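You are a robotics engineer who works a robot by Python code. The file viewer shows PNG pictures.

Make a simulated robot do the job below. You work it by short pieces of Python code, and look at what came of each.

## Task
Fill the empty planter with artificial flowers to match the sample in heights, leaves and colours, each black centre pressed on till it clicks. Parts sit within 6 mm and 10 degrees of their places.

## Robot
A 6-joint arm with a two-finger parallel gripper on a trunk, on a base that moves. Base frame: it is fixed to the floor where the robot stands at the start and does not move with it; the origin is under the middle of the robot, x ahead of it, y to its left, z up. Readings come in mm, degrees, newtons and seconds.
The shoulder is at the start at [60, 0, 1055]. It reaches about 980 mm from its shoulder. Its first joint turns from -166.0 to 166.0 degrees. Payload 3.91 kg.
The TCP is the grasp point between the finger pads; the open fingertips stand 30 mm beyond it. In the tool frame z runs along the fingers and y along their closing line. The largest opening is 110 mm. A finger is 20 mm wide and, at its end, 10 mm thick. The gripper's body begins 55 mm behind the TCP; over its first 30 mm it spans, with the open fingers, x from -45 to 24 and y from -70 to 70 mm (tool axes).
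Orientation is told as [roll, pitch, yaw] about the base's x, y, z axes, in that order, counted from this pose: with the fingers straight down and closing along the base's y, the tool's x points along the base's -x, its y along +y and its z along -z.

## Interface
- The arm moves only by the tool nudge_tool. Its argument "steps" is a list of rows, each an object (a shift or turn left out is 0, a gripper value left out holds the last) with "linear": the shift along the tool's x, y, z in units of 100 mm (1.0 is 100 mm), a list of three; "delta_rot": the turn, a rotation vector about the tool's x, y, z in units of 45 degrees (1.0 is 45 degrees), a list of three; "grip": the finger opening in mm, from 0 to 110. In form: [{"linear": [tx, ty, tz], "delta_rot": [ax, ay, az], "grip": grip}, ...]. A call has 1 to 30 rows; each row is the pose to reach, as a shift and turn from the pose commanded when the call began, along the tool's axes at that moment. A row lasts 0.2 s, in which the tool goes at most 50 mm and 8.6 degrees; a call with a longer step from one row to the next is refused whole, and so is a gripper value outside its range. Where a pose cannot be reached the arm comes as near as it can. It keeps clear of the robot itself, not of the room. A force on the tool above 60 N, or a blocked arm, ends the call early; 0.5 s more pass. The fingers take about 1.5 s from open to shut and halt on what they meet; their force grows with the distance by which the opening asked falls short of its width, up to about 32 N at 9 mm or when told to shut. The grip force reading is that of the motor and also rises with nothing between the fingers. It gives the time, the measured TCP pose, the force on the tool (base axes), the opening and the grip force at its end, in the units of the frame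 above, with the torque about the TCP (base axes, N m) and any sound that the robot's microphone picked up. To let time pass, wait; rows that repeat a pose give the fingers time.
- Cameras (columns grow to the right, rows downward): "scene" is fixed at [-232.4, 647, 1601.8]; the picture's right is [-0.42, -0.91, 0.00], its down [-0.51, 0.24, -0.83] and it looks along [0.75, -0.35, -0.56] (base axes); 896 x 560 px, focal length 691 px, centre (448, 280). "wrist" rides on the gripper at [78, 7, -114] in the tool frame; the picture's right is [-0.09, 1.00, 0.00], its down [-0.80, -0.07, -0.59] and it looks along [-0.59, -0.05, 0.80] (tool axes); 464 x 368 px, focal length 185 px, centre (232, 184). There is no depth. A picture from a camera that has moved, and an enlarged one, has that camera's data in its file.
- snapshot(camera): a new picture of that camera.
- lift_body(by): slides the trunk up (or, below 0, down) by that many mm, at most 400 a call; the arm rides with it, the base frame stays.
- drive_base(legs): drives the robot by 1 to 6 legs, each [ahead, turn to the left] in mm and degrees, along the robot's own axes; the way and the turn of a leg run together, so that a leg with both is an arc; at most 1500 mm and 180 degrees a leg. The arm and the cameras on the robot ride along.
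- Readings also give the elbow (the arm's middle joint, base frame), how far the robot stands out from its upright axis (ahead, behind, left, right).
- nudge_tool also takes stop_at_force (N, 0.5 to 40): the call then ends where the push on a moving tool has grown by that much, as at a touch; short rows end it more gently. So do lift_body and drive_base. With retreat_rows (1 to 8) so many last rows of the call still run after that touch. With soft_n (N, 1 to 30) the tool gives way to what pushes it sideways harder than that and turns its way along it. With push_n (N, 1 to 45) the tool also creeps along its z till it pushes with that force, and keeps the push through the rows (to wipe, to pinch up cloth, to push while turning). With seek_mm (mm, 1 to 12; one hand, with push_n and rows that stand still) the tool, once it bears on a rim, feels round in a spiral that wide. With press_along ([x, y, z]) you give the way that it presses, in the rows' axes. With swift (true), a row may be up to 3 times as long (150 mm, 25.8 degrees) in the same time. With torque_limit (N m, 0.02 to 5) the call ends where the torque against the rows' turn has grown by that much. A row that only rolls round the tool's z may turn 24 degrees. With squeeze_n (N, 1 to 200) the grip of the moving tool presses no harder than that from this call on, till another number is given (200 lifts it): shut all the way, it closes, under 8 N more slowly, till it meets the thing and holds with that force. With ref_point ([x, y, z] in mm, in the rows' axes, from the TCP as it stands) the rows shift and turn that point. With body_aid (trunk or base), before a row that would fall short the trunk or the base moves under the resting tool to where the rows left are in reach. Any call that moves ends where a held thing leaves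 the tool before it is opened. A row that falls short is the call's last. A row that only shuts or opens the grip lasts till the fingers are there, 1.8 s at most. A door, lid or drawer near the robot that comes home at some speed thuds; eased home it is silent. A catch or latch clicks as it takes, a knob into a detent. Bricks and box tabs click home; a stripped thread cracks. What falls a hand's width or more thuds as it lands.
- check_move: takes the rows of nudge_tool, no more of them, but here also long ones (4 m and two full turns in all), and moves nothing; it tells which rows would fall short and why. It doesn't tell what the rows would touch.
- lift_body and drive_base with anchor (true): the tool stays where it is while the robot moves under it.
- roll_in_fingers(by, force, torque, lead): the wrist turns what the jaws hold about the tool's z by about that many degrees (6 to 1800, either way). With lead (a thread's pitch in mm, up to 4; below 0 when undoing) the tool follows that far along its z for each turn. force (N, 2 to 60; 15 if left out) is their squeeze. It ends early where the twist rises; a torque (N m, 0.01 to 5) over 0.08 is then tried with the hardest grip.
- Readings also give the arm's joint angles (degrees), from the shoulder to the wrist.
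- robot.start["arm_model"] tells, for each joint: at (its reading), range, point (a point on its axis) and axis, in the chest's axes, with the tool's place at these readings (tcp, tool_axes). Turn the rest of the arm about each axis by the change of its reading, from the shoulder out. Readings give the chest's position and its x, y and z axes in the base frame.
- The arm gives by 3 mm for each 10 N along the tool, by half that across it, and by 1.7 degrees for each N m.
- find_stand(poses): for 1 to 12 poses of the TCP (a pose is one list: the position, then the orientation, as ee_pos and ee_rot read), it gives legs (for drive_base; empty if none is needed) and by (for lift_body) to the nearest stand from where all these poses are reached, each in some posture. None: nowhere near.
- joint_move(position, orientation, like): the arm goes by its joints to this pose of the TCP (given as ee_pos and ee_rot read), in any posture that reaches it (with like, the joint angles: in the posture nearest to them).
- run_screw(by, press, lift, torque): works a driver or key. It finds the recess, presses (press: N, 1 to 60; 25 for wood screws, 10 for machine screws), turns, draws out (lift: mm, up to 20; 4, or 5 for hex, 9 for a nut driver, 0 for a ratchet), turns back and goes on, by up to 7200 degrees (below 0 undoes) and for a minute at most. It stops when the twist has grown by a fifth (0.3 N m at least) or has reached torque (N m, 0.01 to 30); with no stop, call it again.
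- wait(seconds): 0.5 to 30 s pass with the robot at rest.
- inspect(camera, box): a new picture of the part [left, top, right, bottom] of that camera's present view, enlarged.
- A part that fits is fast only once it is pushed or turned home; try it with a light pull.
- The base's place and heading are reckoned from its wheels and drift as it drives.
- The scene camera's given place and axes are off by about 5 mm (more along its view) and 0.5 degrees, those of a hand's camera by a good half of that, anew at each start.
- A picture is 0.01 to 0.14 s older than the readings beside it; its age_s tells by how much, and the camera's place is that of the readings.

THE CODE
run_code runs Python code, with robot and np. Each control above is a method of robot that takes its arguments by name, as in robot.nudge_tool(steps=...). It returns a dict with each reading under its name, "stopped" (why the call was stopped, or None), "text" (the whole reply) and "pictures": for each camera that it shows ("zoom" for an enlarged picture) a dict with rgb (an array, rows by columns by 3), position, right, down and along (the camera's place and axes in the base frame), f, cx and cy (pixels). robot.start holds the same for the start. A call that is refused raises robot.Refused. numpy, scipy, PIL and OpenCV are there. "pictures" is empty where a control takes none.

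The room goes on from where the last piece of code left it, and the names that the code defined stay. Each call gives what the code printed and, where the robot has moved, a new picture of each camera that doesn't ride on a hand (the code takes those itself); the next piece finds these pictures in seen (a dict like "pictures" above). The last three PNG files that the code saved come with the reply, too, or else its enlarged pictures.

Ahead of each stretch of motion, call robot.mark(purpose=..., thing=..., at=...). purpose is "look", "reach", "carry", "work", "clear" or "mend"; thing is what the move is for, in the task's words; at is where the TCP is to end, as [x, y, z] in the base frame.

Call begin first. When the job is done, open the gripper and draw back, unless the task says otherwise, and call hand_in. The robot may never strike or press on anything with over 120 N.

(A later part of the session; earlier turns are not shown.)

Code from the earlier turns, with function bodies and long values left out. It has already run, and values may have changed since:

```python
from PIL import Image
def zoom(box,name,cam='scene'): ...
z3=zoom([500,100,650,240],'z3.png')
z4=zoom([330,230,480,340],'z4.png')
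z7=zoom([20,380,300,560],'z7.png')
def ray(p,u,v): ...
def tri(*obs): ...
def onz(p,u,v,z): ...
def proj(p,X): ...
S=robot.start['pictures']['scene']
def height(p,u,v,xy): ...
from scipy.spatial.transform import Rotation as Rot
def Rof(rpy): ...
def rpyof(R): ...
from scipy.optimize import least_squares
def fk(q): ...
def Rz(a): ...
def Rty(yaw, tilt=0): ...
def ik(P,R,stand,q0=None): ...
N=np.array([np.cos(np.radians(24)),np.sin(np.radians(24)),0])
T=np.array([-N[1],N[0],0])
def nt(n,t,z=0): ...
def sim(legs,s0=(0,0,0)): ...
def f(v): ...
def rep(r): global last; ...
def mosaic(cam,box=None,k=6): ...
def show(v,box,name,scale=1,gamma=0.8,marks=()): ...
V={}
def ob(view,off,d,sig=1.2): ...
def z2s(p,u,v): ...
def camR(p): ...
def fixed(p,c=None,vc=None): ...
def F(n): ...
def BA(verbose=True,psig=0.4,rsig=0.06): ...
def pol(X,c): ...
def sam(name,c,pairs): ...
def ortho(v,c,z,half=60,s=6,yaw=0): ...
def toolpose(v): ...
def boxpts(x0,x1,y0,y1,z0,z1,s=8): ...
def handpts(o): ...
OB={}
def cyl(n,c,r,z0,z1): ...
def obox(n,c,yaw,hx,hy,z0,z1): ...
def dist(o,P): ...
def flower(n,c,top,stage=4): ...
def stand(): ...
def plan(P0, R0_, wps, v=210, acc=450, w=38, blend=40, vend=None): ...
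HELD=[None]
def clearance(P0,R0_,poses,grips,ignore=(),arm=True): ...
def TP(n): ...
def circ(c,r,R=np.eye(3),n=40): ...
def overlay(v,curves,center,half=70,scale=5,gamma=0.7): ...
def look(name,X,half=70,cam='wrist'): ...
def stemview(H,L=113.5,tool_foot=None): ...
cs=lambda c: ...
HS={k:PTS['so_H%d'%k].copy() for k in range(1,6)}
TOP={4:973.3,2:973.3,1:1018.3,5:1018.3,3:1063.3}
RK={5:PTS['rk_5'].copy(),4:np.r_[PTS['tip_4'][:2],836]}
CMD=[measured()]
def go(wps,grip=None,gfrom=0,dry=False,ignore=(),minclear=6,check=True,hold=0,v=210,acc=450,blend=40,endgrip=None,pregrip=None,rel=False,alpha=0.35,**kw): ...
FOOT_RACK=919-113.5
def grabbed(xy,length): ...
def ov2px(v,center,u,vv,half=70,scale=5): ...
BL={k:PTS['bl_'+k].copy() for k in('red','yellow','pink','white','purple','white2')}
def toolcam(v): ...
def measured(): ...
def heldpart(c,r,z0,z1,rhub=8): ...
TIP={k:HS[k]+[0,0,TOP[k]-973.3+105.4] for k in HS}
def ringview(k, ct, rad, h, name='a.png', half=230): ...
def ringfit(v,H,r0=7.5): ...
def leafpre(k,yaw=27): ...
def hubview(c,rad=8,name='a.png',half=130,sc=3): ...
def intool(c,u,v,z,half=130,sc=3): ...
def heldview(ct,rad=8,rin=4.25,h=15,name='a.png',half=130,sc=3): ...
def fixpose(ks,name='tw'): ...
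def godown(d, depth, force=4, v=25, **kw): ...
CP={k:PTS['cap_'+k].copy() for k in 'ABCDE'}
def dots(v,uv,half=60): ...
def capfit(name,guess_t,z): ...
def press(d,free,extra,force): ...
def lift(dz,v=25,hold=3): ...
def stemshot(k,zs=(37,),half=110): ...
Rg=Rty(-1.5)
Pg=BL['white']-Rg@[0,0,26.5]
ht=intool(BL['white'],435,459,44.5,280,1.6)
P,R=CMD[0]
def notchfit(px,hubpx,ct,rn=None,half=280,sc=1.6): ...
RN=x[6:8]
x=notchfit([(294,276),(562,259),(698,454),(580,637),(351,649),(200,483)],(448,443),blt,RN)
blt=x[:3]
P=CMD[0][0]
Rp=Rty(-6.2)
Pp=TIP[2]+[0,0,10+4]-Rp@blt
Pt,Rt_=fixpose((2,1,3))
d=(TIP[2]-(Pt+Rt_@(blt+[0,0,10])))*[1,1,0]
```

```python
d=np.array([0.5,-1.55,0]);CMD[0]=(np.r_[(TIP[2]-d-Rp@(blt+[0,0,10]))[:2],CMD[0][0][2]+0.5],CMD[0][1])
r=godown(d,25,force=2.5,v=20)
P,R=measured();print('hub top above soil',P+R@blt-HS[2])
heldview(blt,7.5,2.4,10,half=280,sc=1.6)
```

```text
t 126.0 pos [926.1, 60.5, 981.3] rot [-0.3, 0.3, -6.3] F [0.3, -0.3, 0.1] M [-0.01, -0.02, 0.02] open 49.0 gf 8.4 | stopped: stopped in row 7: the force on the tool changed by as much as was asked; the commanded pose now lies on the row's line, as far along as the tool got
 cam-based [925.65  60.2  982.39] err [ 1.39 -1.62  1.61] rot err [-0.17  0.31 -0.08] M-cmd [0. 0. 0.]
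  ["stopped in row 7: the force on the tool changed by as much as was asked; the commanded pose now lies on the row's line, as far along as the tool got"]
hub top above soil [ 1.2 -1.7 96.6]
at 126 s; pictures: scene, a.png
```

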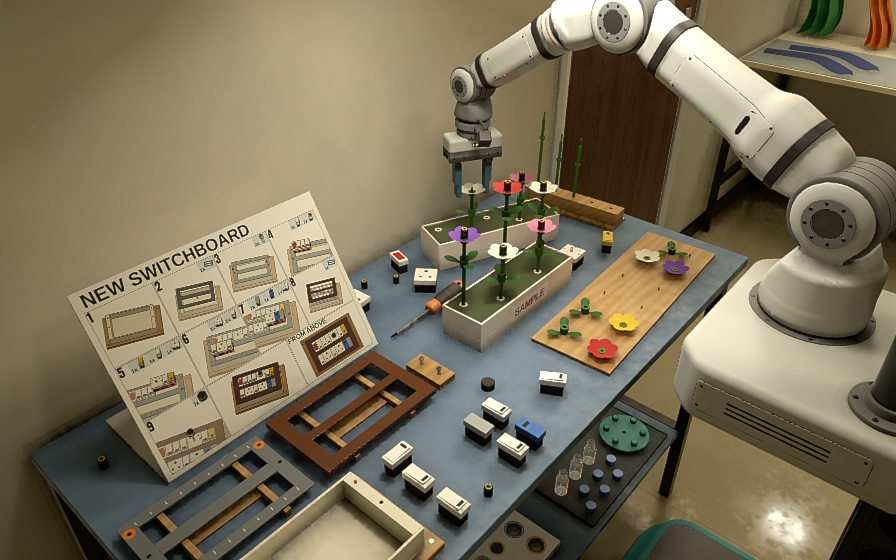

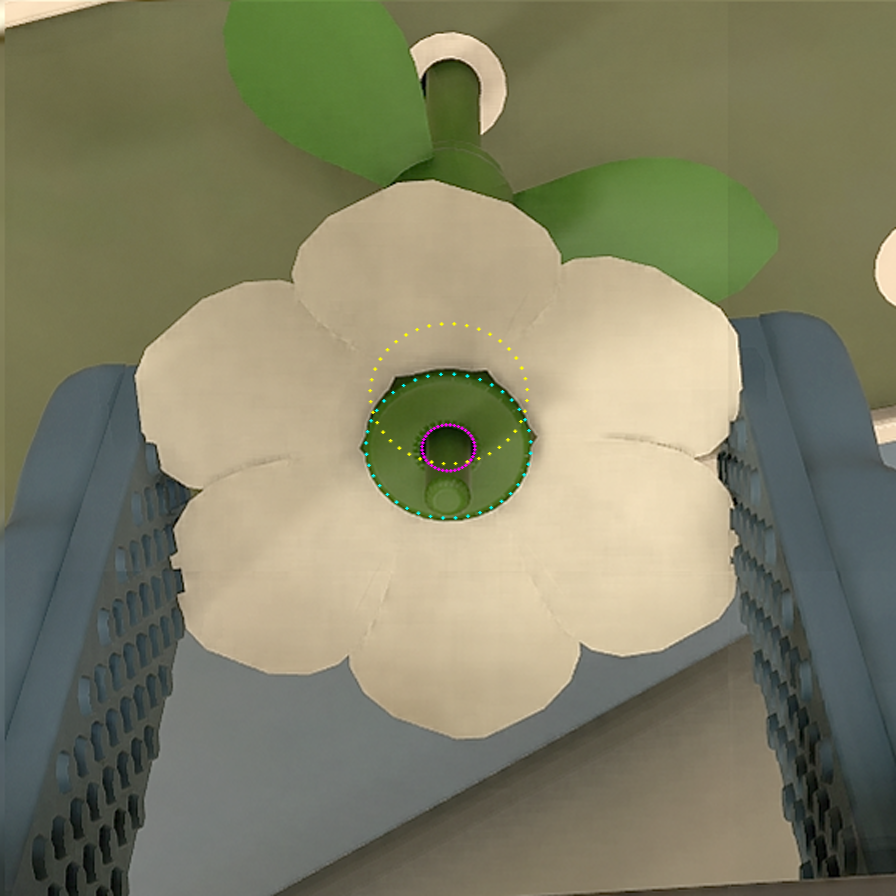

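```python
def zq(p): return fixed(dict(p,cam='scene'))
q4=zq(z4)
rm=[onz(q4,*u,832) for u in [(369,119),(413,104),(465,150),(420,169)]];sk=[onz(q4,*u,831) for u in [(502,196),(614,198),(610,256),(492,258)]];om=[onz(q4,*u,831) for u in [(190,300),(272,337),(220,377)]]
print(np.array(rm),np.array(sk),np.array(om),sep='\n')
def quadbox(n,Q,z1):
    Q=np.array(Q);c=Q.mean(0);e=Q[1]-Q[0];yaw=np.degrees(np.arctan2(e[1],e[0]));L=(Q-c)@Rz(yaw);obox(n,c,yaw,abs(L[:,0]).max()+1,abs(L[:,1]).max()+1,790,z1)
quadbox('redmod',rm,834);quadbox('socket',sk,833);quadbox('socket2',om+[om[0]+om[2]-om[1]],833)
Sf=zq(S)
sg=[onz(Sf,377,347,796),onz(Sf,168,481,796),onz(Sf,310,192,1062),onz(Sf,67,297,1062),onz(zq(z7),278,128,796)]
NN=np.array([N,T,[0,0,1]]);print('sign (n,t,z)',np.array(sg)@NN.T)
print('back edge',onz(zq(z7),42,235,796)@NN.T,onz(zq(z3),243,316,796)@NN.T,onz(q4,530,32,796)@NN.T,onz(q4,165,232,796)@NN.T)
print({k:(v@NN.T).round().tolist() for k,v in CP.items()})
for i in range(8):
    z1_=796+(i+1)*266/8;obox('sign:%d'%i,nt(0.5*(795+i*17.5+992-i*7),243),24,0.5*(992-i*7-795-i*17.5),212,790,z1_)
cyl('capC',CP['C'],7,790,814)
for k in 'BC':
    for tilt in (0,10,15,20,25):
        Rg=Rty(30,tilt);Pg=CP[k]-Rg@[0,0,23];print(k,tilt,end=' ');HELD[0],h_=None,HELD[0]
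        clearance(Pg,Rg,[(Pg,Rg)],[24],ignore=('table','capC') if k=='C' else ('table',));HELD[0]=h_
```

```text
[[953.4 239.7 832. ]
 [957.1 218.8 832. ]
 [914.4 212.1 832. ]
 [908.3 234.1 832. ]]
[[877.3 210.6 831. ]
 [857.4 170.  831. ]
 [819.6 188.1 831. ]
 [837.3 231.  831. ]]
[[858.  348.2 831. ]
 [821.5 327.3 831. ]
 [804.8 353.4 831. ]]
sign (n,t,z) [[ 794.1   34.5  796. ]
 [ 797.3  449.5  796. ]
 [ 940.4   34.7 1062. ]
 [ 936.7  454.  1062. ]
 [ 982.7  454.   796. ]]
back edge [998.6 564.8 796. ] [1016.6 -712.6  796. ] [1011.4 -309.6  796. ] [1010.6  -89.4  796. ]
{'A': [663.0, -641.0, 813.0], 'B': [918.0, -136.0, 813.0], 'C': [953.0, -80.0, 813.0], 'D': [434.0, 156.0, 813.0], 'E': [893.0, 499.0, 813.0]}
B 0 rows 1 clear [('redmod', -6), ('socket', 20), ('capC', 35), ('arm>s_red:blossom', 36), ('planter', 37)] ik err 0.0 elbow 36..36 j6 3..3
B 10 rows 1 clear [('redmod', -4), ('socket', 17), ('planter', 29), ('s_purple:leaf', 36), ('capC', 36)] ik err 0.0 elbow 55..55 j6 4..4
B 15 rows 1 clear [('redmod', -4), ('socket', 14), ('s_purple:leaf', 24), ('planter', 25), ('arm>s_red:blossom', 33)] ik err 0.0 elbow 62..62 j6 5..5
B 20 rows 1 clear [('redmod', -3), ('socket', 12), ('s_purple:leaf', 16), ('planter', 22), ('arm>s_red:blossom', 24)] ik err 0.0 elbow 68..68 j6 7..7
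B 25 rows 1 clear [('redmod', -3), ('socket', 9), ('arm>s_red:blossom', 13), ('planter', 20), ('s_purple:leaf', 23)] ik err 0.0 elbow 72..72 j6 10..10
C 0 rows 1 clear [('wall', 10), ('socket2', 24), ('arm>s_red:blossom', 25), ('arm>s_purple:cap', 31), ('arm>s_purple:blossom', 32)] ik err 21.9 elbow 11..11 j6 7..7
C 10 rows 1 clear [('socket2', 22), ('wall', 29), ('sign:2', 38), ('sign:3', 38), ('sign:4', 39)] ik err 0.0 elbow 31..31 j6 8..8
C 15 rows 1 clear [('socket2', 22), ('wall', 37), ('sign:3', 38), ('sign:2', 39), ('sign:4', 39)] ik err 0.0 elbow 43..43 j6 10..10
C 20 rows 1 clear [('socket2', 21), ('sign:3', 39), ('sign:4', 39), ('sign:5', 39), ('sign:2', 40)] ik err 0.0 elbow 51..51 j6 12..12
C 25 rows 1 clear [('socket2', 21), ('arm>s_purple:blossom', 34), ('sign:3', 40), ('sign:4', 40), ('sign:5', 40)] ik err 0.0 elbow 58..58 j6 16..16
at 126 s; pictures: none, as the robot has not moved
```

```python
h_=HELD[0];HELD[0]=None
def Rrad(yaw,tilt,az): # yaw about vertical, then lean the fingers toward azimuth az
    return Rot.from_rotvec(np.radians(tilt)*np.array([np.sin(np.radians(az)),-np.cos(np.radians(az)),0])).as_matrix()@Rty(yaw)
for yaw in (-70,-55,-45,-35,-20,110,120,135):
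    Rg=Rty(yaw);Pg=CP['B']-Rg@[0,0,23];print(yaw,end=' ');clearance(Pg,Rg,[(Pg,Rg)],[22],ignore=('table',))
HELD[0]=h_
zz=zoom([345,235,445,300],'a.png')
```

```text
-70 rows 1 clear [('redmod', 8), ('socket', 13), ('wall', 31), ('arm>s_red:blossom', 36), ('arm>s_red:cap', 42)] ik err 0.0 elbow 36..36 j6 103..103
-55 rows 1 clear [('socket', 10), ('redmod', 12), ('wall', 25), ('arm>s_red:blossom', 36), ('capC', 38)] ik err 0.0 elbow 36..36 j6 88..88
-45 rows 1 clear [('socket', 10), ('redmod', 14), ('wall', 20), ('capC', 35), ('arm>s_red:blossom', 36)] ik err 0.0 elbow 36..36 j6 78..78
-35 rows 1 clear [('socket', 11), ('redmod', 12), ('wall', 18), ('planter', 32), ('capC', 33)] ik err 0.0 elbow 36..36 j6 68..68
-20 rows 1 clear [('redmod', 8), ('socket', 11), ('wall', 20), ('planter', 32), ('capC', 33)] ik err 0.0 elbow 36..36 j6 53..53
110 rows 1 clear [('redmod', 8), ('socket', 13), ('wall', 29), ('arm>s_red:blossom', 36), ('arm>s_red:cap', 42)] ik err 0.0 elbow 36..36 j6 -77..-77
120 rows 1 clear [('redmod', 10), ('socket', 11), ('wall', 30), ('arm>s_red:blossom', 36), ('capC', 40)] ik err 0.0 elbow 36..36 j6 -87..-87
135 rows 1 clear [('socket', 10), ('redmod', 14), ('wall', 28), ('capC', 35), ('arm>s_red:blossom', 36)] ik err 0.0 elbow 36..36 j6 -102..-102
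a.png (560, 896, 3) 5951.9 904.6 387.7
at 126 s; pictures: a.png
```

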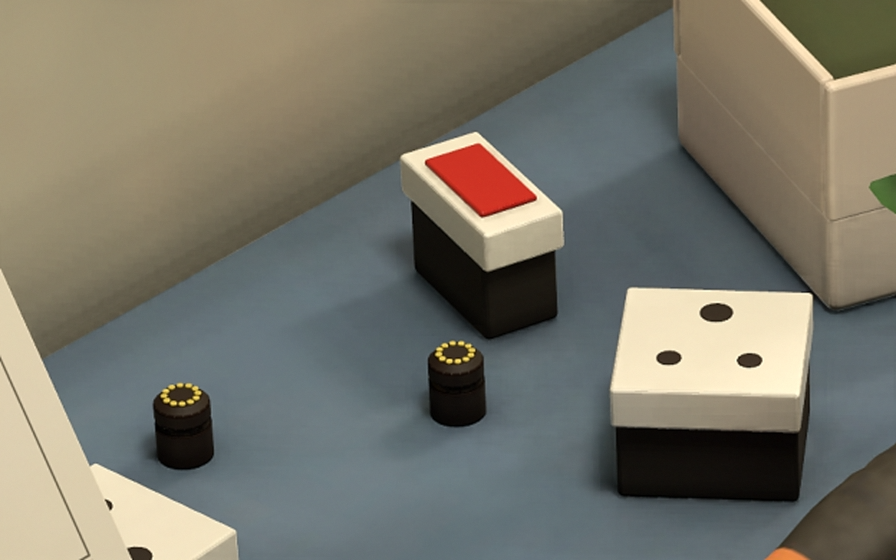

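```python
HELD[0]=None;flower('f2',HS[2],TOP[2],3)
P,R=CMD[0]
robot.mark(purpose='clear',thing='white blossom on the short stem',at=(P+[0,0,50]).round().tolist())
r=go([],endgrip=60)
capt=np.array([0,0,22.5])
Rg=Rty(-48);Pg=CP['B']-Rg@capt
robot.mark(purpose='reach',thing='black centre for the short white flower',at=Pg.round().tolist())
r=go([(P+[0,0,60],None,32),(Pg+[0,0,190],Rg,130),(Pg+[0,0,38],Rg)],ignore=('f2',),hold=1,alpha=0.1,grip=22,gfrom=4,squeeze_n=200)
w=look('tw',[CP['B']],half=250);P,R=measured();g=R.T@(CP['B']-P);print(g)
hp=handpts(22);Image.fromarray(overlay(w,[circ(CP['B'],4.1),[Pg+Rg@p+[0,0,25] for p in hp[hp[:,2]==30]]],CP['B'],half=260,scale=1.7)).save('a.png')
ht,rr=capfit('tw',g,g[2])
```

```text
t 126.8 pos [924.6, 61.4, 980.9] rot [-0.3, 0.3, -6.3] F [-0.2, 0.2, 0.7] M [0.01, 0.0, 0.01] open 60.2 gf 0.0 | stopped: None
 cam-based [924.16  61.34 980.89] err [-0.1  -0.48 -1.47] rot err [-0.2   0.37 -0.07] M-cmd [-0.1  -0.48 -1.47]
  ['mean force: [-0.18, 0.06, 0.38]']
rows 15 clear [('redmod', 16), ('socket', 20), ('wall', 21), ('arm>wall', 44), ('f4:blossom', 46)] ik err 0.0 elbow 40..66 j6 25..81
t 130.0 pos [894.9, 247.9, 871.8] rot [0.0, 0.2, -47.7] F [0.1, 0.7, 0.6] M [0.01, 0.02, -0.02] open 22.2 gf 0.1 | stopped: None
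 cam-based [895.11 248.05 872.85] err [ 1.47 -0.72 -0.7 ] rot err [0.09 0.16 0.25] M-cmd [ 1.32 -0.64 -0.63]
[ 1.3 -0.5 59.8]
dots 12 centre [-0.32, -2.28] r 4.057 res 0.01
at 130 s; pictures: scene, a.png
```

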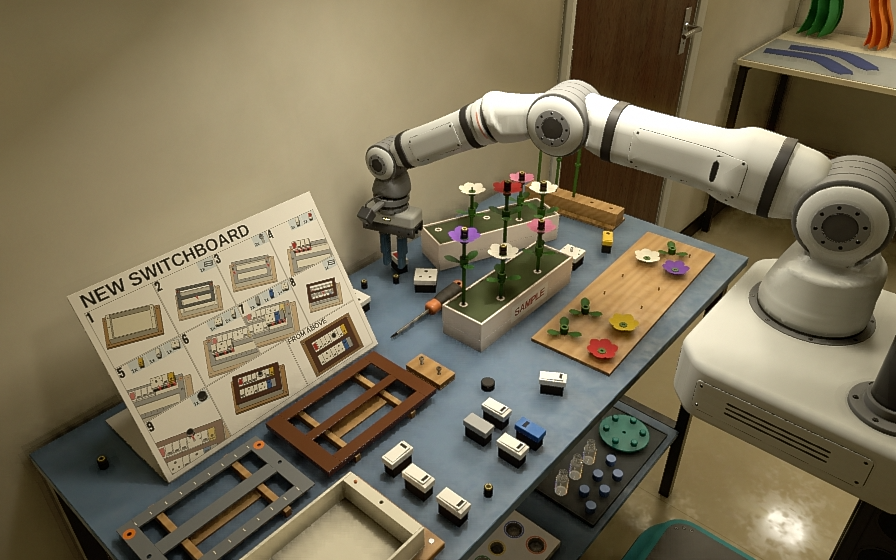

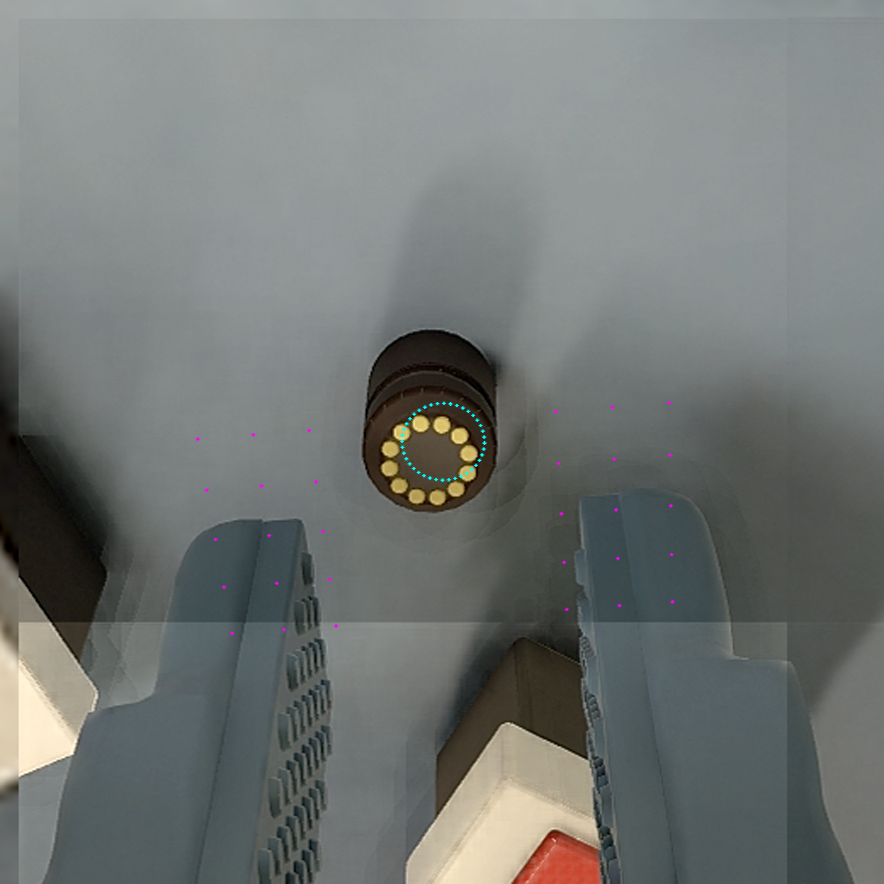

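```python
P,R=CMD[0];capt=np.array([0,-0.35,22.5]);dd=R@(ht-capt)
r=go([(P+dd*[1,1,0.25],None,4),(P+dd,None)],ignore=('table',),minclear=4,v=70,acc=250,hold=1,endgrip=0,squeeze_n=12,alpha=0.1)
heldview(capt,6.8,4.1,17.3);ct,rr=capfit('tw',capt,22.5);print(measured()[0][2]-CP['B'][2])
```

```text
rows 6 clear [('socket', 8), ('redmod', 12), ('wall', 21), ('arm>s_red:blossom', 37), ('capC', 37)] ik err 0.0 elbow 37..40 j6 81..81
t 133.6 pos [894.1, 244.7, 836.5] rot [-0.2, 0.2, -48.1] F [0.7, 0.6, 0.3] M [0.02, 0.02, 0.0] open 12.6 gf 9.7 | stopped: None
 cam-based [893.77 244.91 836.14] err [ 1.21 -2.25 -0.03] rot err [ 0.06  0.31 -0.18] M-cmd [ 1.09 -2.03 -0.03]
  ['mean force: [-0.13, -0.02, 0.09]']
dots 10 centre [0.7, -0.39] r 4.089 res 0.05
23.09069887002977
at 134 s; pictures: scene, a.png
```

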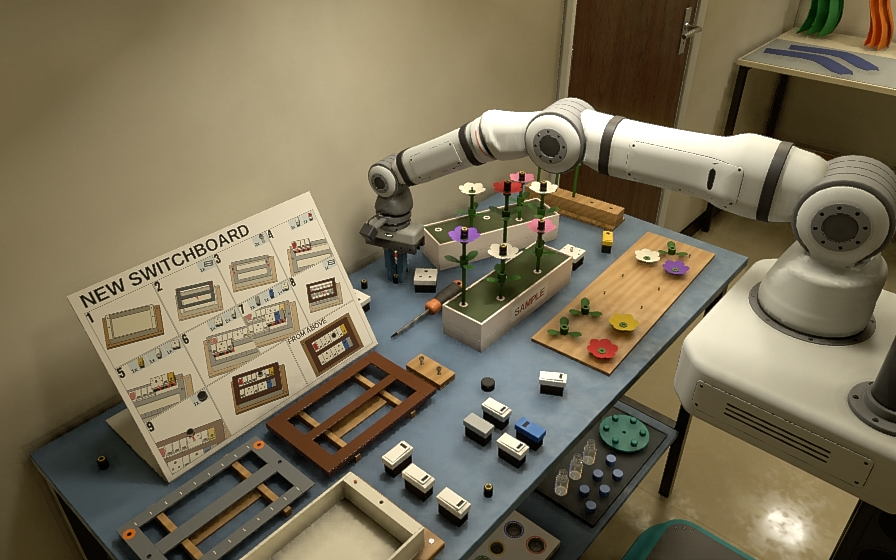

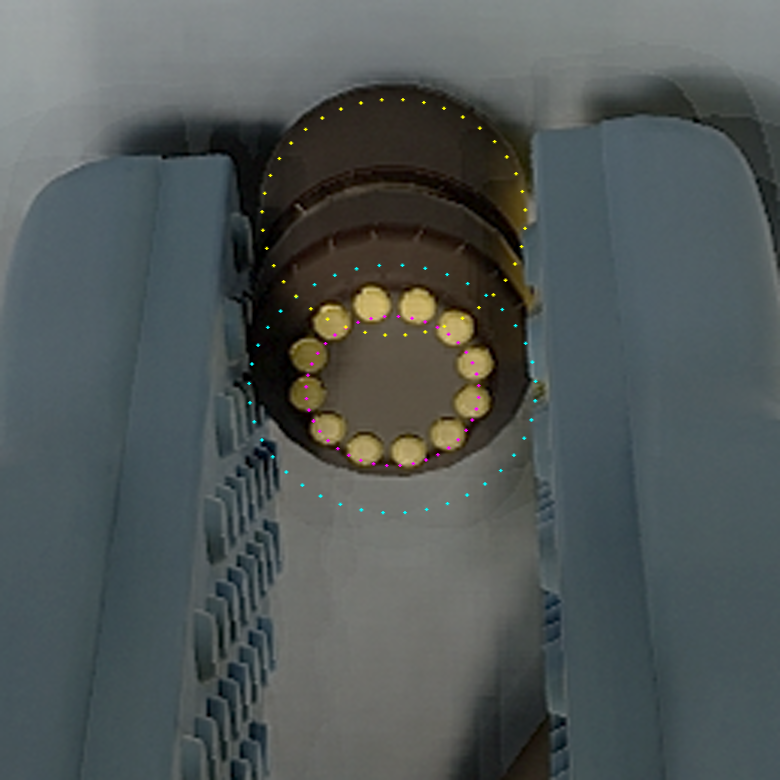

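```python
capt=np.array([0.52,-0.39,22.8]);HELD[0]=heldpart(capt,7,0,17.3,7)
P=CMD[0][0]
Rp=Rty(22);Pp=TIP[2]+[0,0,17.3+4]-Rp@capt
robot.mark(purpose='carry',thing='black centre onto the short white flower',at=(HS[2]+[0,0,114.3]-Rp@capt).round().tolist())
r=go([(P+[0,0,205],None,135),(Pp+[0,0,42],Rp,36),(Pp,Rp)],ignore=('table',),minclear=3,hold=1,alpha=0.1)
bot=ringview(2,capt,6.8,17.3)
Pt,Rt_=fixpose((2,1,3));d=(TIP[2]-(Pt+Rt_@(capt+[0,0,17.3])))*[1,1,0];print('correction',np.round(d,2),'cmd',np.round(CMD[0][0]-Pt,2))
```

```text
rows 18 clear [('f2:blossom', 4), ('f2:tip', 4), ('redmod', 9), ('socket', 12), ('f2:stem', 19)] ik err 0.0 elbow 38..66 j6 -3..81
t 138.3 pos [923.6, 58.3, 1009.1] rot [-0.2, -0.1, 21.8] F [-0.6, 0.0, 0.3] M [-0.01, 0.03, 0.01] open 12.6 gf 10.0 | stopped: None
 cam-based [ 924.2    59.39 1008.81] err [-0.28 -2.85  0.55] rot err [-0.1  -0.1  -0.14] M-cmd [-0.26 -2.57  0.5 ]
bottom - tip [-0.2 -2.9  4.5]
[None, ([-0.01, -0.42], 49), ([-0.0, -0.83], 62)]
correction [-0.3  1.4 -0. ] cmd [-0.2  1.   0.1]
at 138 s; pictures: scene, a.png
```

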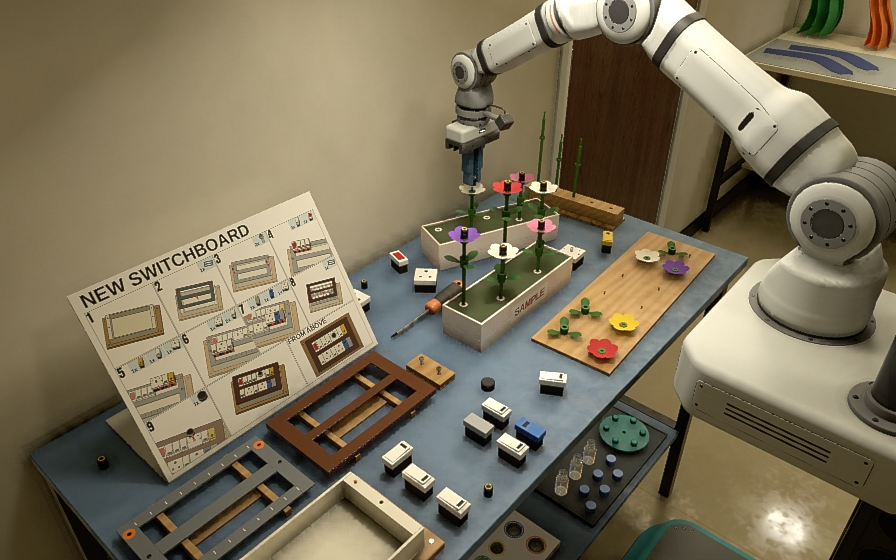

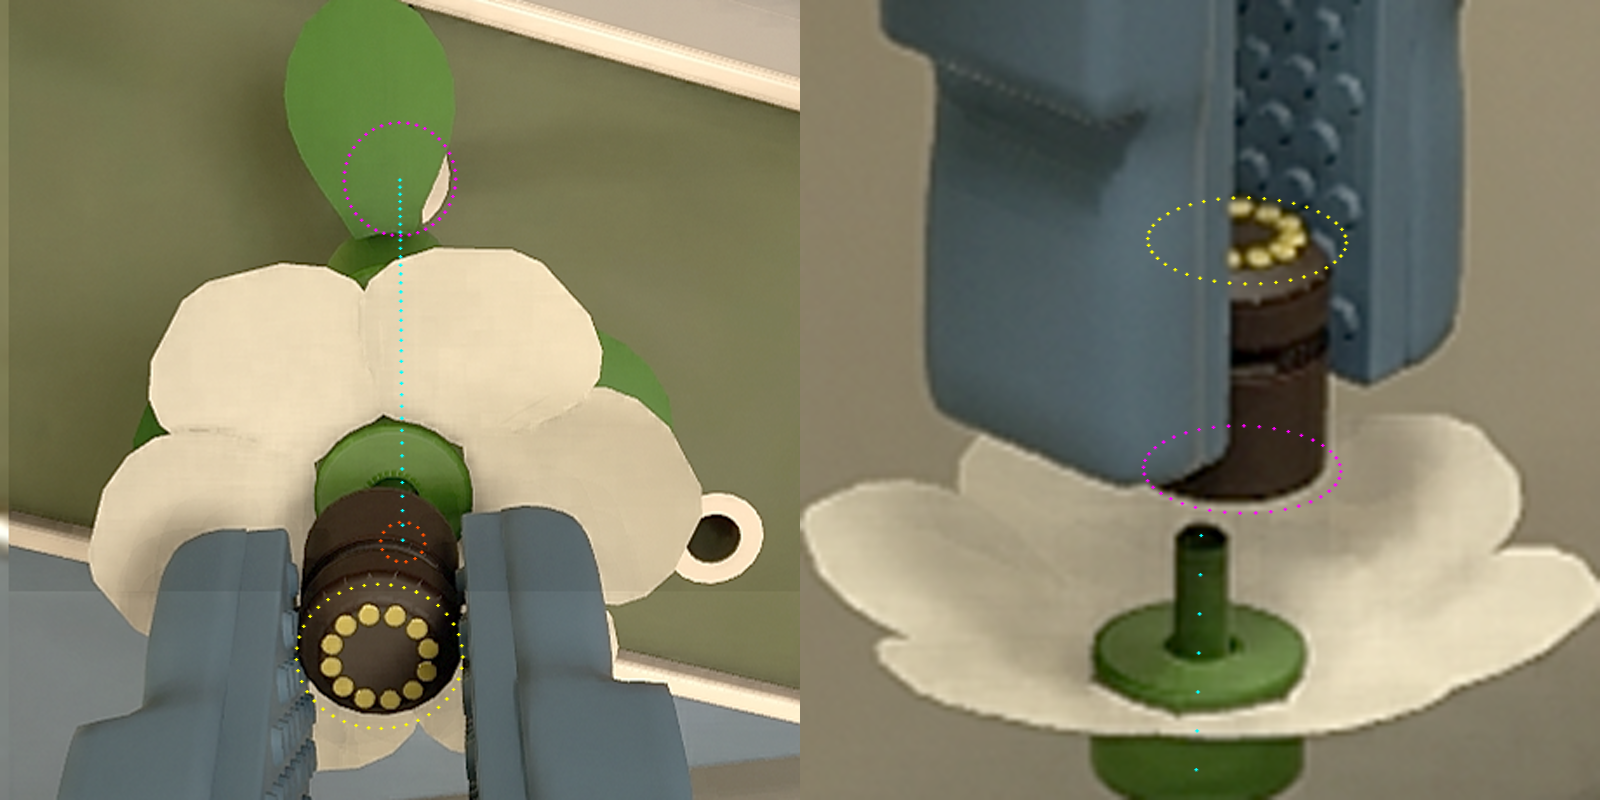

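```python
d=np.array([0.3,1.5,0]);CMD[0]=(np.r_[(TIP[2]-d-Rp@(capt+[0,0,17.3]))[:2],CMD[0][0][2]+0.3],CMD[0][1])
r=godown(d,14,force=3,v=18)
P,R=measured();print('cap top above soil',P+R@capt-HS[2])
bot=ringview(2,capt,6.8,17.3)
```

```text
t 141.0 pos [926.2, 62.9, 993.5] rot [-0.2, 0.0, 21.8] F [-0.6, -0.4, 0.7] M [-0.04, 0.05, 0.0] open 12.6 gf 9.8 | stopped: stopped in row 5: the force on the tool changed by as much as was asked; the commanded pose now lies on the row's line, as far along as the tool got
 cam-based [925.69  62.49 993.83] err [ 1.2   0.25 -0.79] rot err [-0.12  0.03 -0.16] M-cmd [0. 0. 0.]
  ['heard: snap', "stopped in row 5: the force on the tool changed by as much as was asked; the commanded pose now lies on the row's line, as far along as the tool got"]
cap top above soil [  1.2   0.2 112.3]
bottom - tip [  1.2   0.2 -10.4]
at 141 s; pictures: scene, a.png
```

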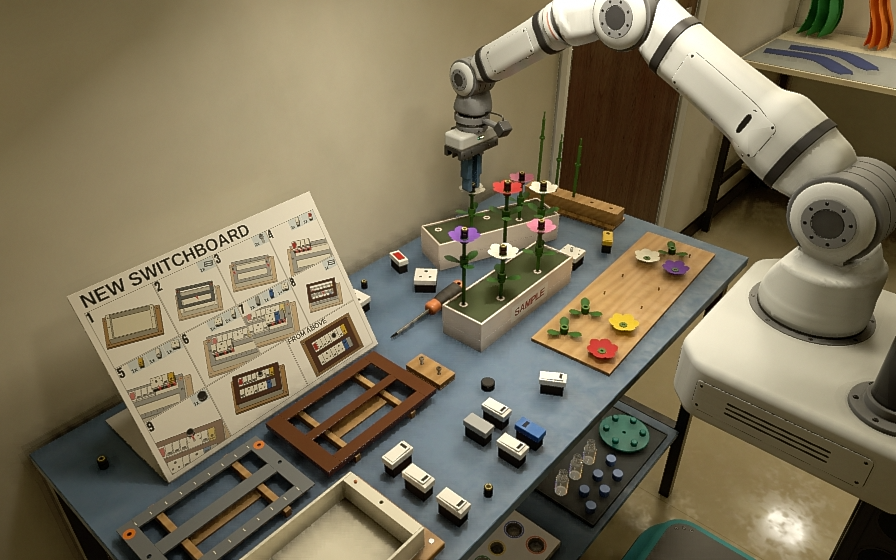

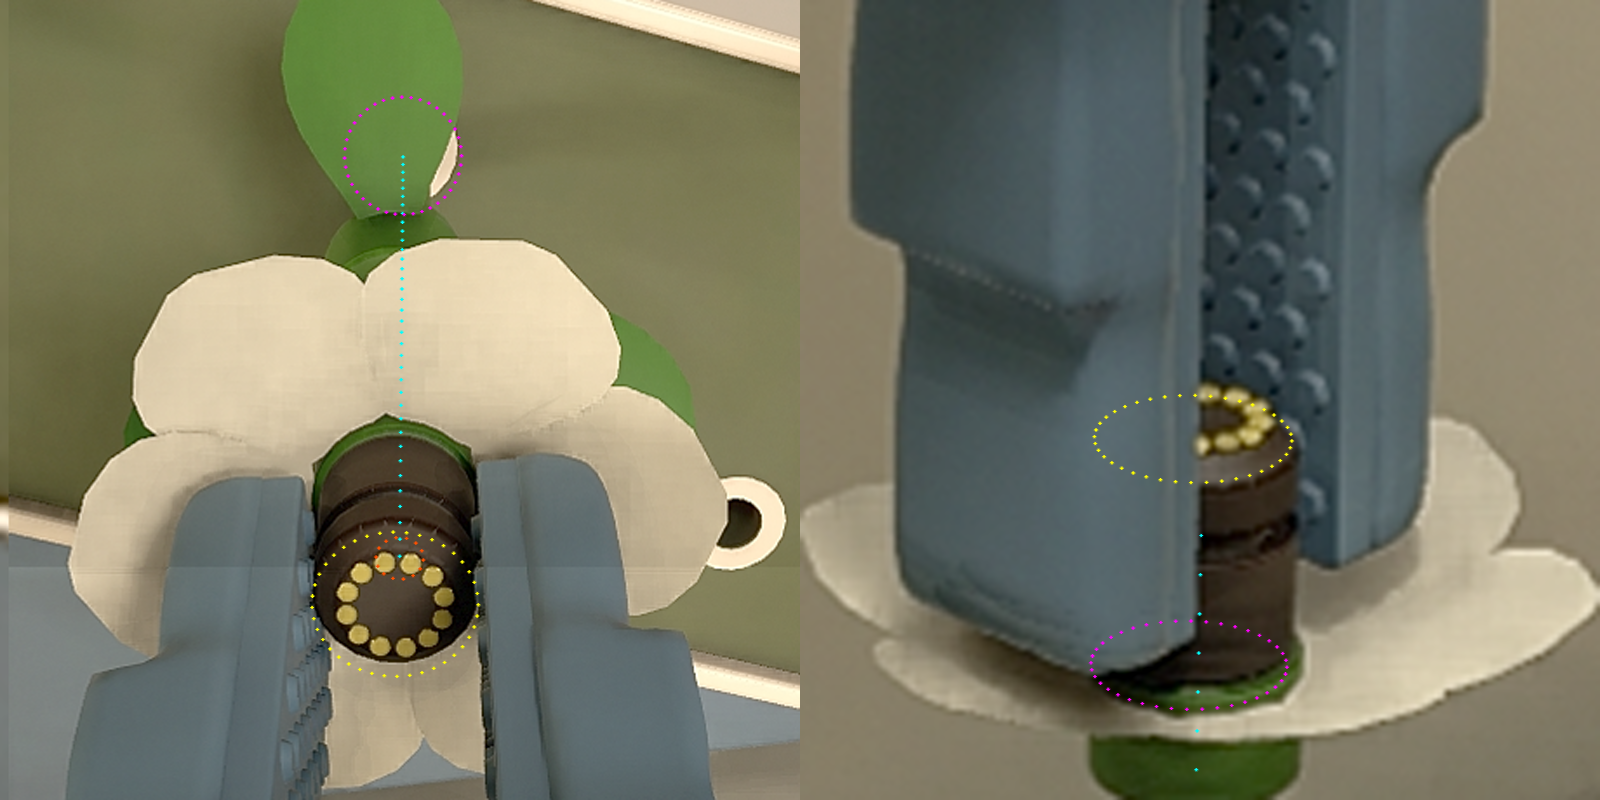

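```python
robot.mark(purpose='work',thing='black centre of the short white flower, light pull to check',at=(HS[2]+[0,0,117]-Rp@capt).round().tolist())
CMD[0]=(np.r_[CMD[0][0][:2],995.0],CMD[0][1])
a=stemshot(2)
r=lift(3,v=10,hold=2)
b=stemshot(2);Image.fromarray(np.hstack([a,b])).save('a.png')
```

```text
t 142.7 pos [925.7, 61.5, 995.7] rot [0.2, -0.2, 21.8] F [0.0, -0.3, 0.0] M [-0.01, 0.02, -0.04] open 12.6 gf 10.2 | stopped: None
 cmd z 998.0 ['mean force: [0.09, 0.03, 0.23]']
at 143 s; pictures: scene, a.png
```

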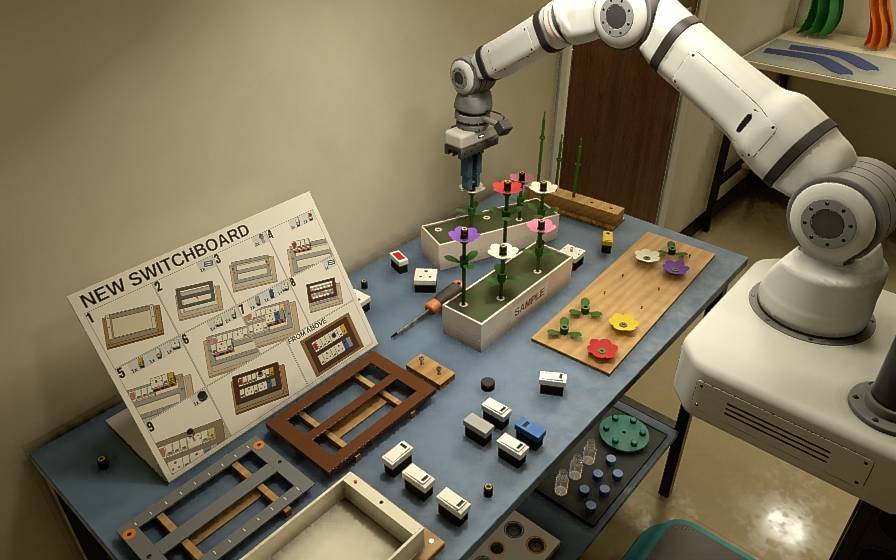

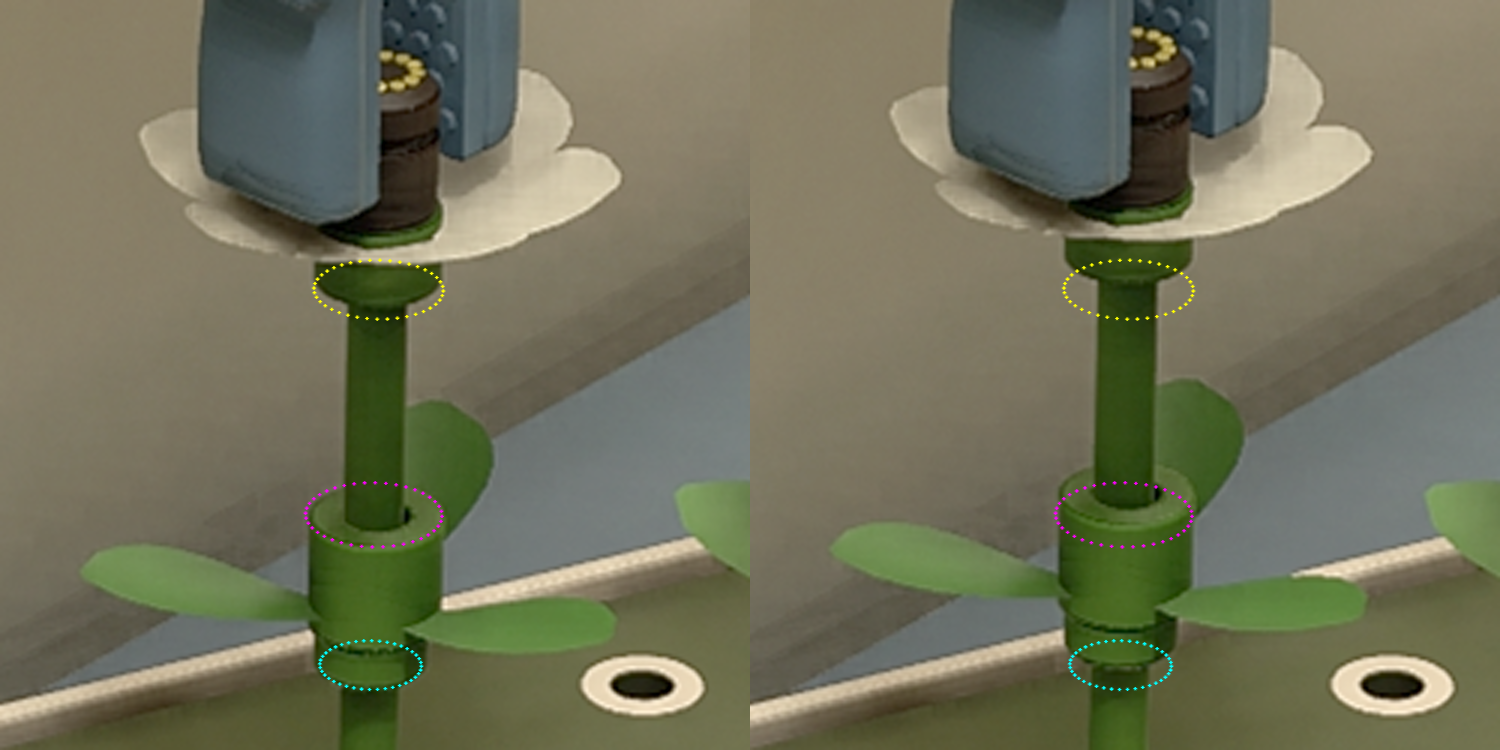

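```python
P,R=CMD[0]
robot.mark(purpose='clear',thing='short white flower',at=(P+[0,0,50]).round().tolist())
r=go([(P+[0,0,-3.0],None)],check=False,v=15,acc=100,endgrip=19,alpha=0)
HELD[0]=None;flower('f2',HS[2],TOP[2],4);P,R=CMD[0]
def stemgrip(k,yaw,tilt):
    Rg=Rty(yaw,tilt);G=np.r_[RK[k][:2],903+{3:45,2:45,1:90}[k]];return G,G-Rg@[0,0,15],Rg
G,Pg,Rg=stemgrip(3,29,10)
robot.mark(purpose='reach',thing='middle-height stem in the rack',at=Pg.round().tolist())
r=go([(P+[0,0,65],None,40),(Pg+[0,0,105]+Rg@[25,0,0],Rg,60),(Pg,Rg)],ignore=('S3','f2'),hold=1,alpha=0.15,grip=22,gfrom=3,squeeze_n=200)
def rackview(G):
    w=look('tw',[G+[0,0,39],G-[0,0,60]]);P,R=measured();print('stem in tool',R.T@(G-P))
    Image.fromarray(overlay(w,[[G+[0,0,z] for z in range(-115,40,5)],circ(G-[0,0,22.5],6.2)],G,half=220,scale=2)).save('a.png')
rackview(G)
```

```text
t 143.8 pos [925.6, 62.6, 993.7] rot [-0.1, 0.1, 21.9] F [-0.4, 0.2, 0.1] M [0.0, 0.0, 0.01] open 19.0 gf 0.0 | stopped: None
 cam-based [925.1   62.51 994.81] err [ 0.61  0.27 -0.19] rot err [-0.13  0.09 -0.15] M-cmd [ 0.61  0.27 -0.19]
rows 17 clear [('S2', 35), ('f4:cap', 57), ('f4:tip', 58), ('S1', 64), ('f4:blossom', 66)] ik err 0.0 elbow 57..71 j6 -43..-3
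t 147.4 pos [1007.9, -257.3, 962.8] rot [0.2, -10.1, 28.9] F [0.4, 0.6, -1.3] M [0.05, -0.02, -0.02] open 21.9 gf 0.0 | stopped: None
 cam-based [1007.96 -256.79  962.34] err [ 0.09 -0.72 -0.43] rot err [ 0.19  0.05 -0.05] M-cmd [ 0.08 -0.61 -0.37]
stem in tool [-0.3  0.6 14.6]
at 147 s; pictures: scene, a.png
```

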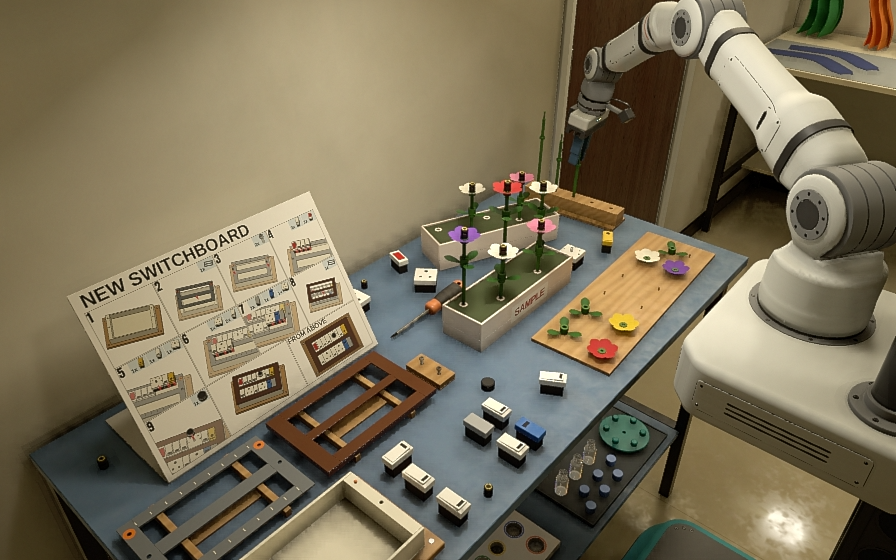

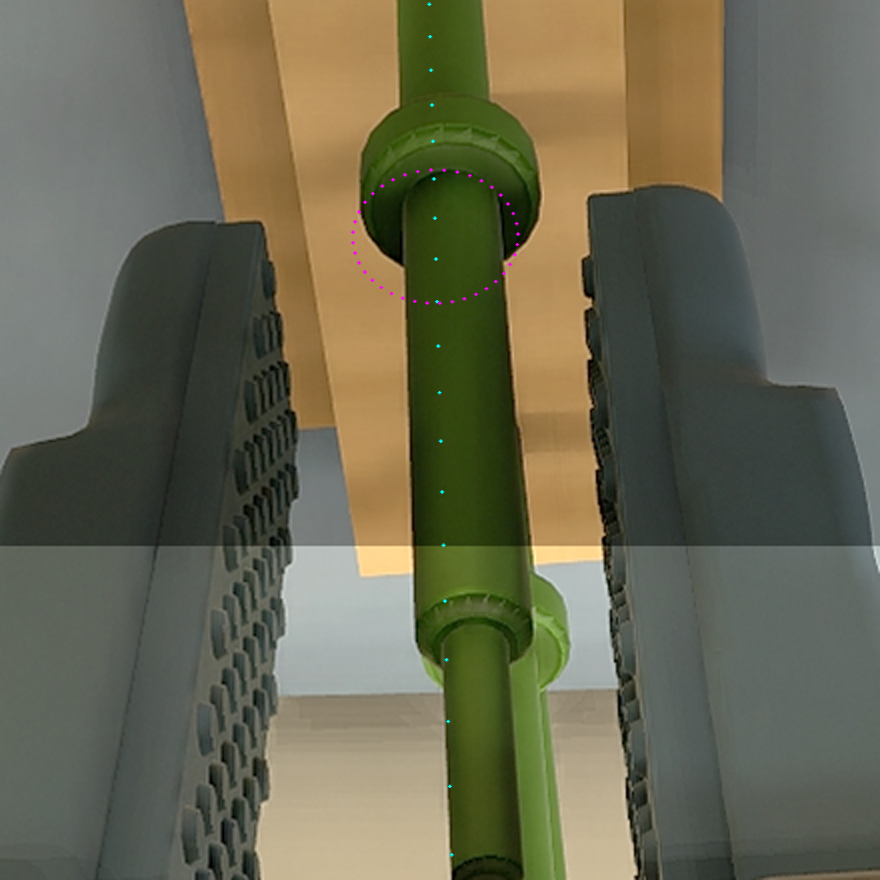

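```python
r=go([],endgrip=0)
def stemmodel(foot,axv,L):
    Rr=Rot.align_vectors([axv],[[0,0,1]])[0].as_matrix()
    return [[foot+axv*z for z in np.arange(0,L+.1,5)],circ(foot+axv*(L-62.7),6.2,Rr),circ(foot+axv*(L-19),3.5,Rr,20),circ(foot+axv*L,2,Rr,14)]
def gripview(k,L):
    foot=np.r_[RK[k][:2],FOOT_RACK];cv=stemmodel(foot,np.array([0,0,1.]),L)
    w=look('tw',[foot+[0,0,30],foot+[0,0,L]]);s=look('ts',[foot+[0,0,30],foot+[0,0,L-60]],cam='scene')
    c=foot+[0,0,L-62];a=overlay(w,cv+[circ(RK[k],4.5)],c,half=330,scale=1.5);b=overlay(s,cv+[circ(RK[k],4.5)],foot+[0,0,L/2-12],half=165,scale=3)
    Image.fromarray(np.hstack([a[:990],b[:990]])).save('a.png');return c
c=gripview(3,182)
```

```text
t 148.1 pos [1008.3, -257.2, 963.2] rot [0.2, -10.0, 28.9] F [0.2, -0.2, 0.2] M [0.01, 0.02, -0.04] open 6.1 gf 32.1 | stopped: None
 cam-based [1008.35 -256.71  962.73] err [ 0.47 -0.52  0.02] rot err [ 0.14  0.08 -0.05] M-cmd [ 0.47 -0.52  0.02]
  ['mean force: [-0.03, -0.07, -0.04]']
at 148 s; pictures: scene, a.png
```

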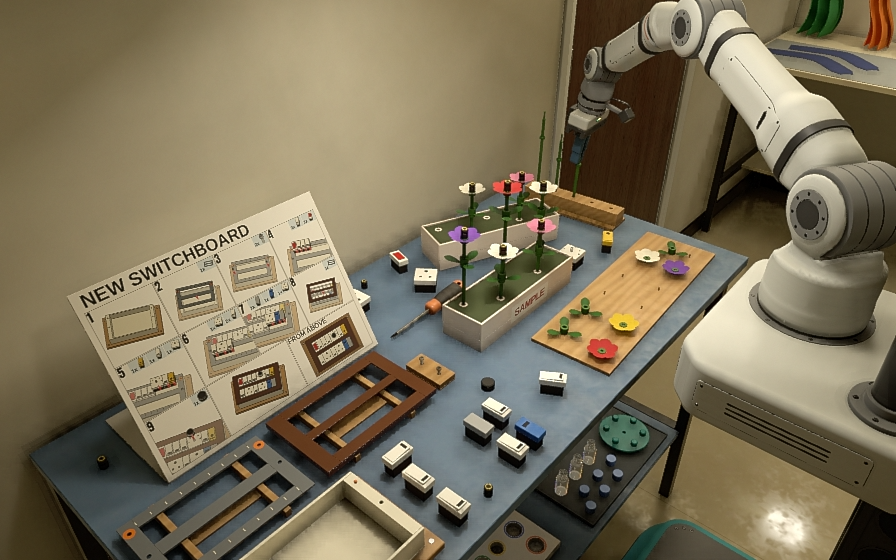

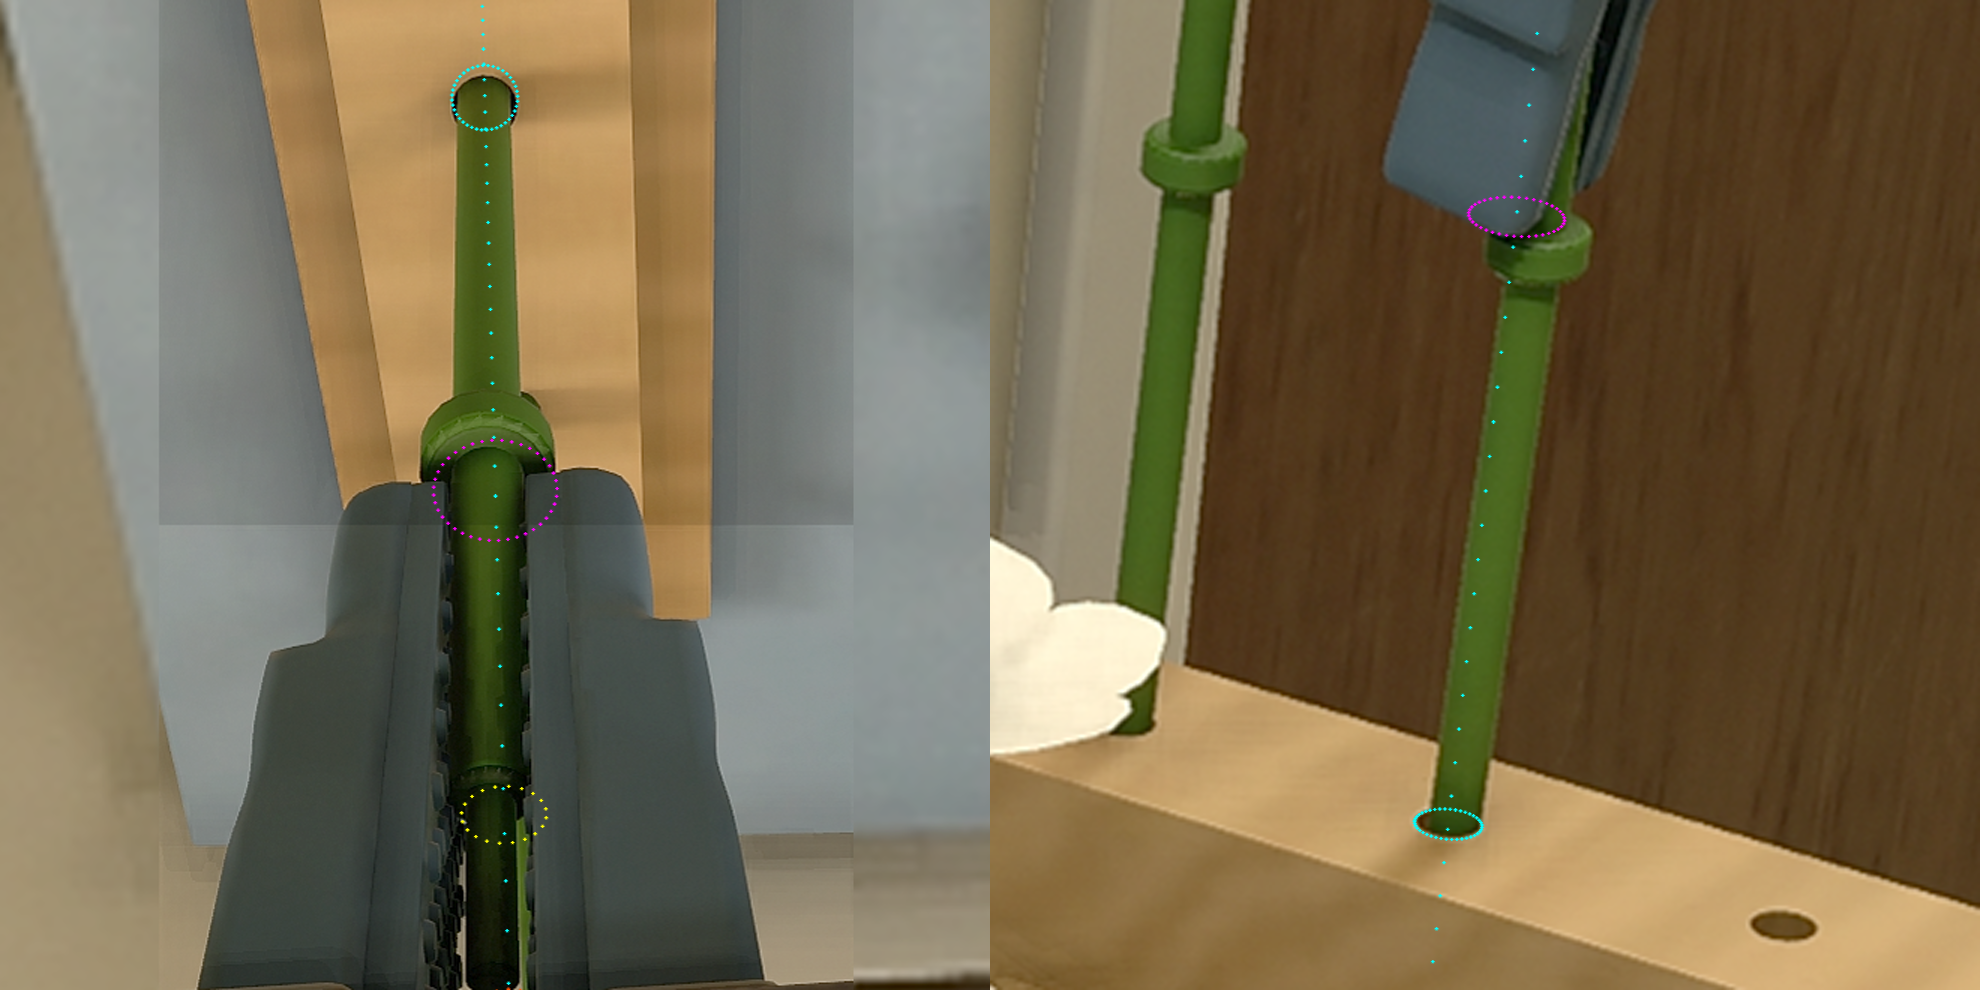

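```python
P,R=measured()
def stem_in_tool(k,L,lean,off):
    P,R=measured();back=np.array([R[0,0],R[1,0],0]);back/=np.linalg.norm(back)
    foot=np.r_[RK[k][:2],FOOT_RACK]+off*back;axw=np.array([0,0,1.])+np.tan(np.radians(lean))*back
    ft=R.T@(foot-P);ax=R.T@axw;ft[1]=-0.2;ax[1]=0;ax/=np.linalg.norm(ax)
    HELD[0]=np.array([ft+ax*z for z in np.linspace(0,L,36)]);return ft,ax,np.degrees(np.arctan2(-ax[0],-ax[2]))
ft,ax,tl=stem_in_tool(3,182,1.4,0.25);print(ft,ax,tl);del OB['S3']
P=CMD[0][0]
Rp=Rty(25,tl);Pp=HS[5]+[0,0,5]-Rp@ft
robot.mark(purpose='carry',thing='middle-height stem to the planter',at=(HS[5]-[0,0,32]-Rp@ft).round().tolist())
clearance(Pp-[0,0,37],Rp,[(Pp-[0,0,37],Rp)],[22],ignore=('planter','table'))
r=go([(P+[0,0,105],None,42),(Pp+[0,0,45],Rp,25),(Pp,Rp)],ignore=('rack','table','planter'),v=170,acc=350,hold=1,alpha=0.1)
foot=stemview(HS[5],tool_foot=ft)
```

```text
[ 25.1  -0.2 155.2] [-0.1  0.  -1. ] 8.605043967327335
rows 1 clear [('f4:blossom', 18), ('f4:leaf', 35), ('f4:cap', 36), ('f4:tip', 40), ('f4:stem', 45)] ik err 0.0 elbow 71..71 j6 -25..-25
rows 14 clear [('S2', 34), ('f4:leaf', 35), ('f4:blossom', 39), ('f4:cap', 54), ('f4:tip', 58)] ik err 0.0 elbow 57..70 j6 -43..-25
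t 151.3 pos [975.8, -116.7, 1018.9] rot [0.2, -8.5, 25.1] F [0.7, -0.7, 0.5] M [-0.01, 0.0, -0.01] open 6.0 gf 31.7 | stopped: None
 cam-based [ 975.49 -116.98 1019.73] err [ 2.31 -0.71 -1.33] rot err [0.11 0.17 0.18] M-cmd [ 2.08 -0.64 -1.2 ]
foot [ 973.4 -117.8  862.8] foot-hole [ 1.6 -0.7  3.9]
at 151 s; pictures: scene, a.png
```

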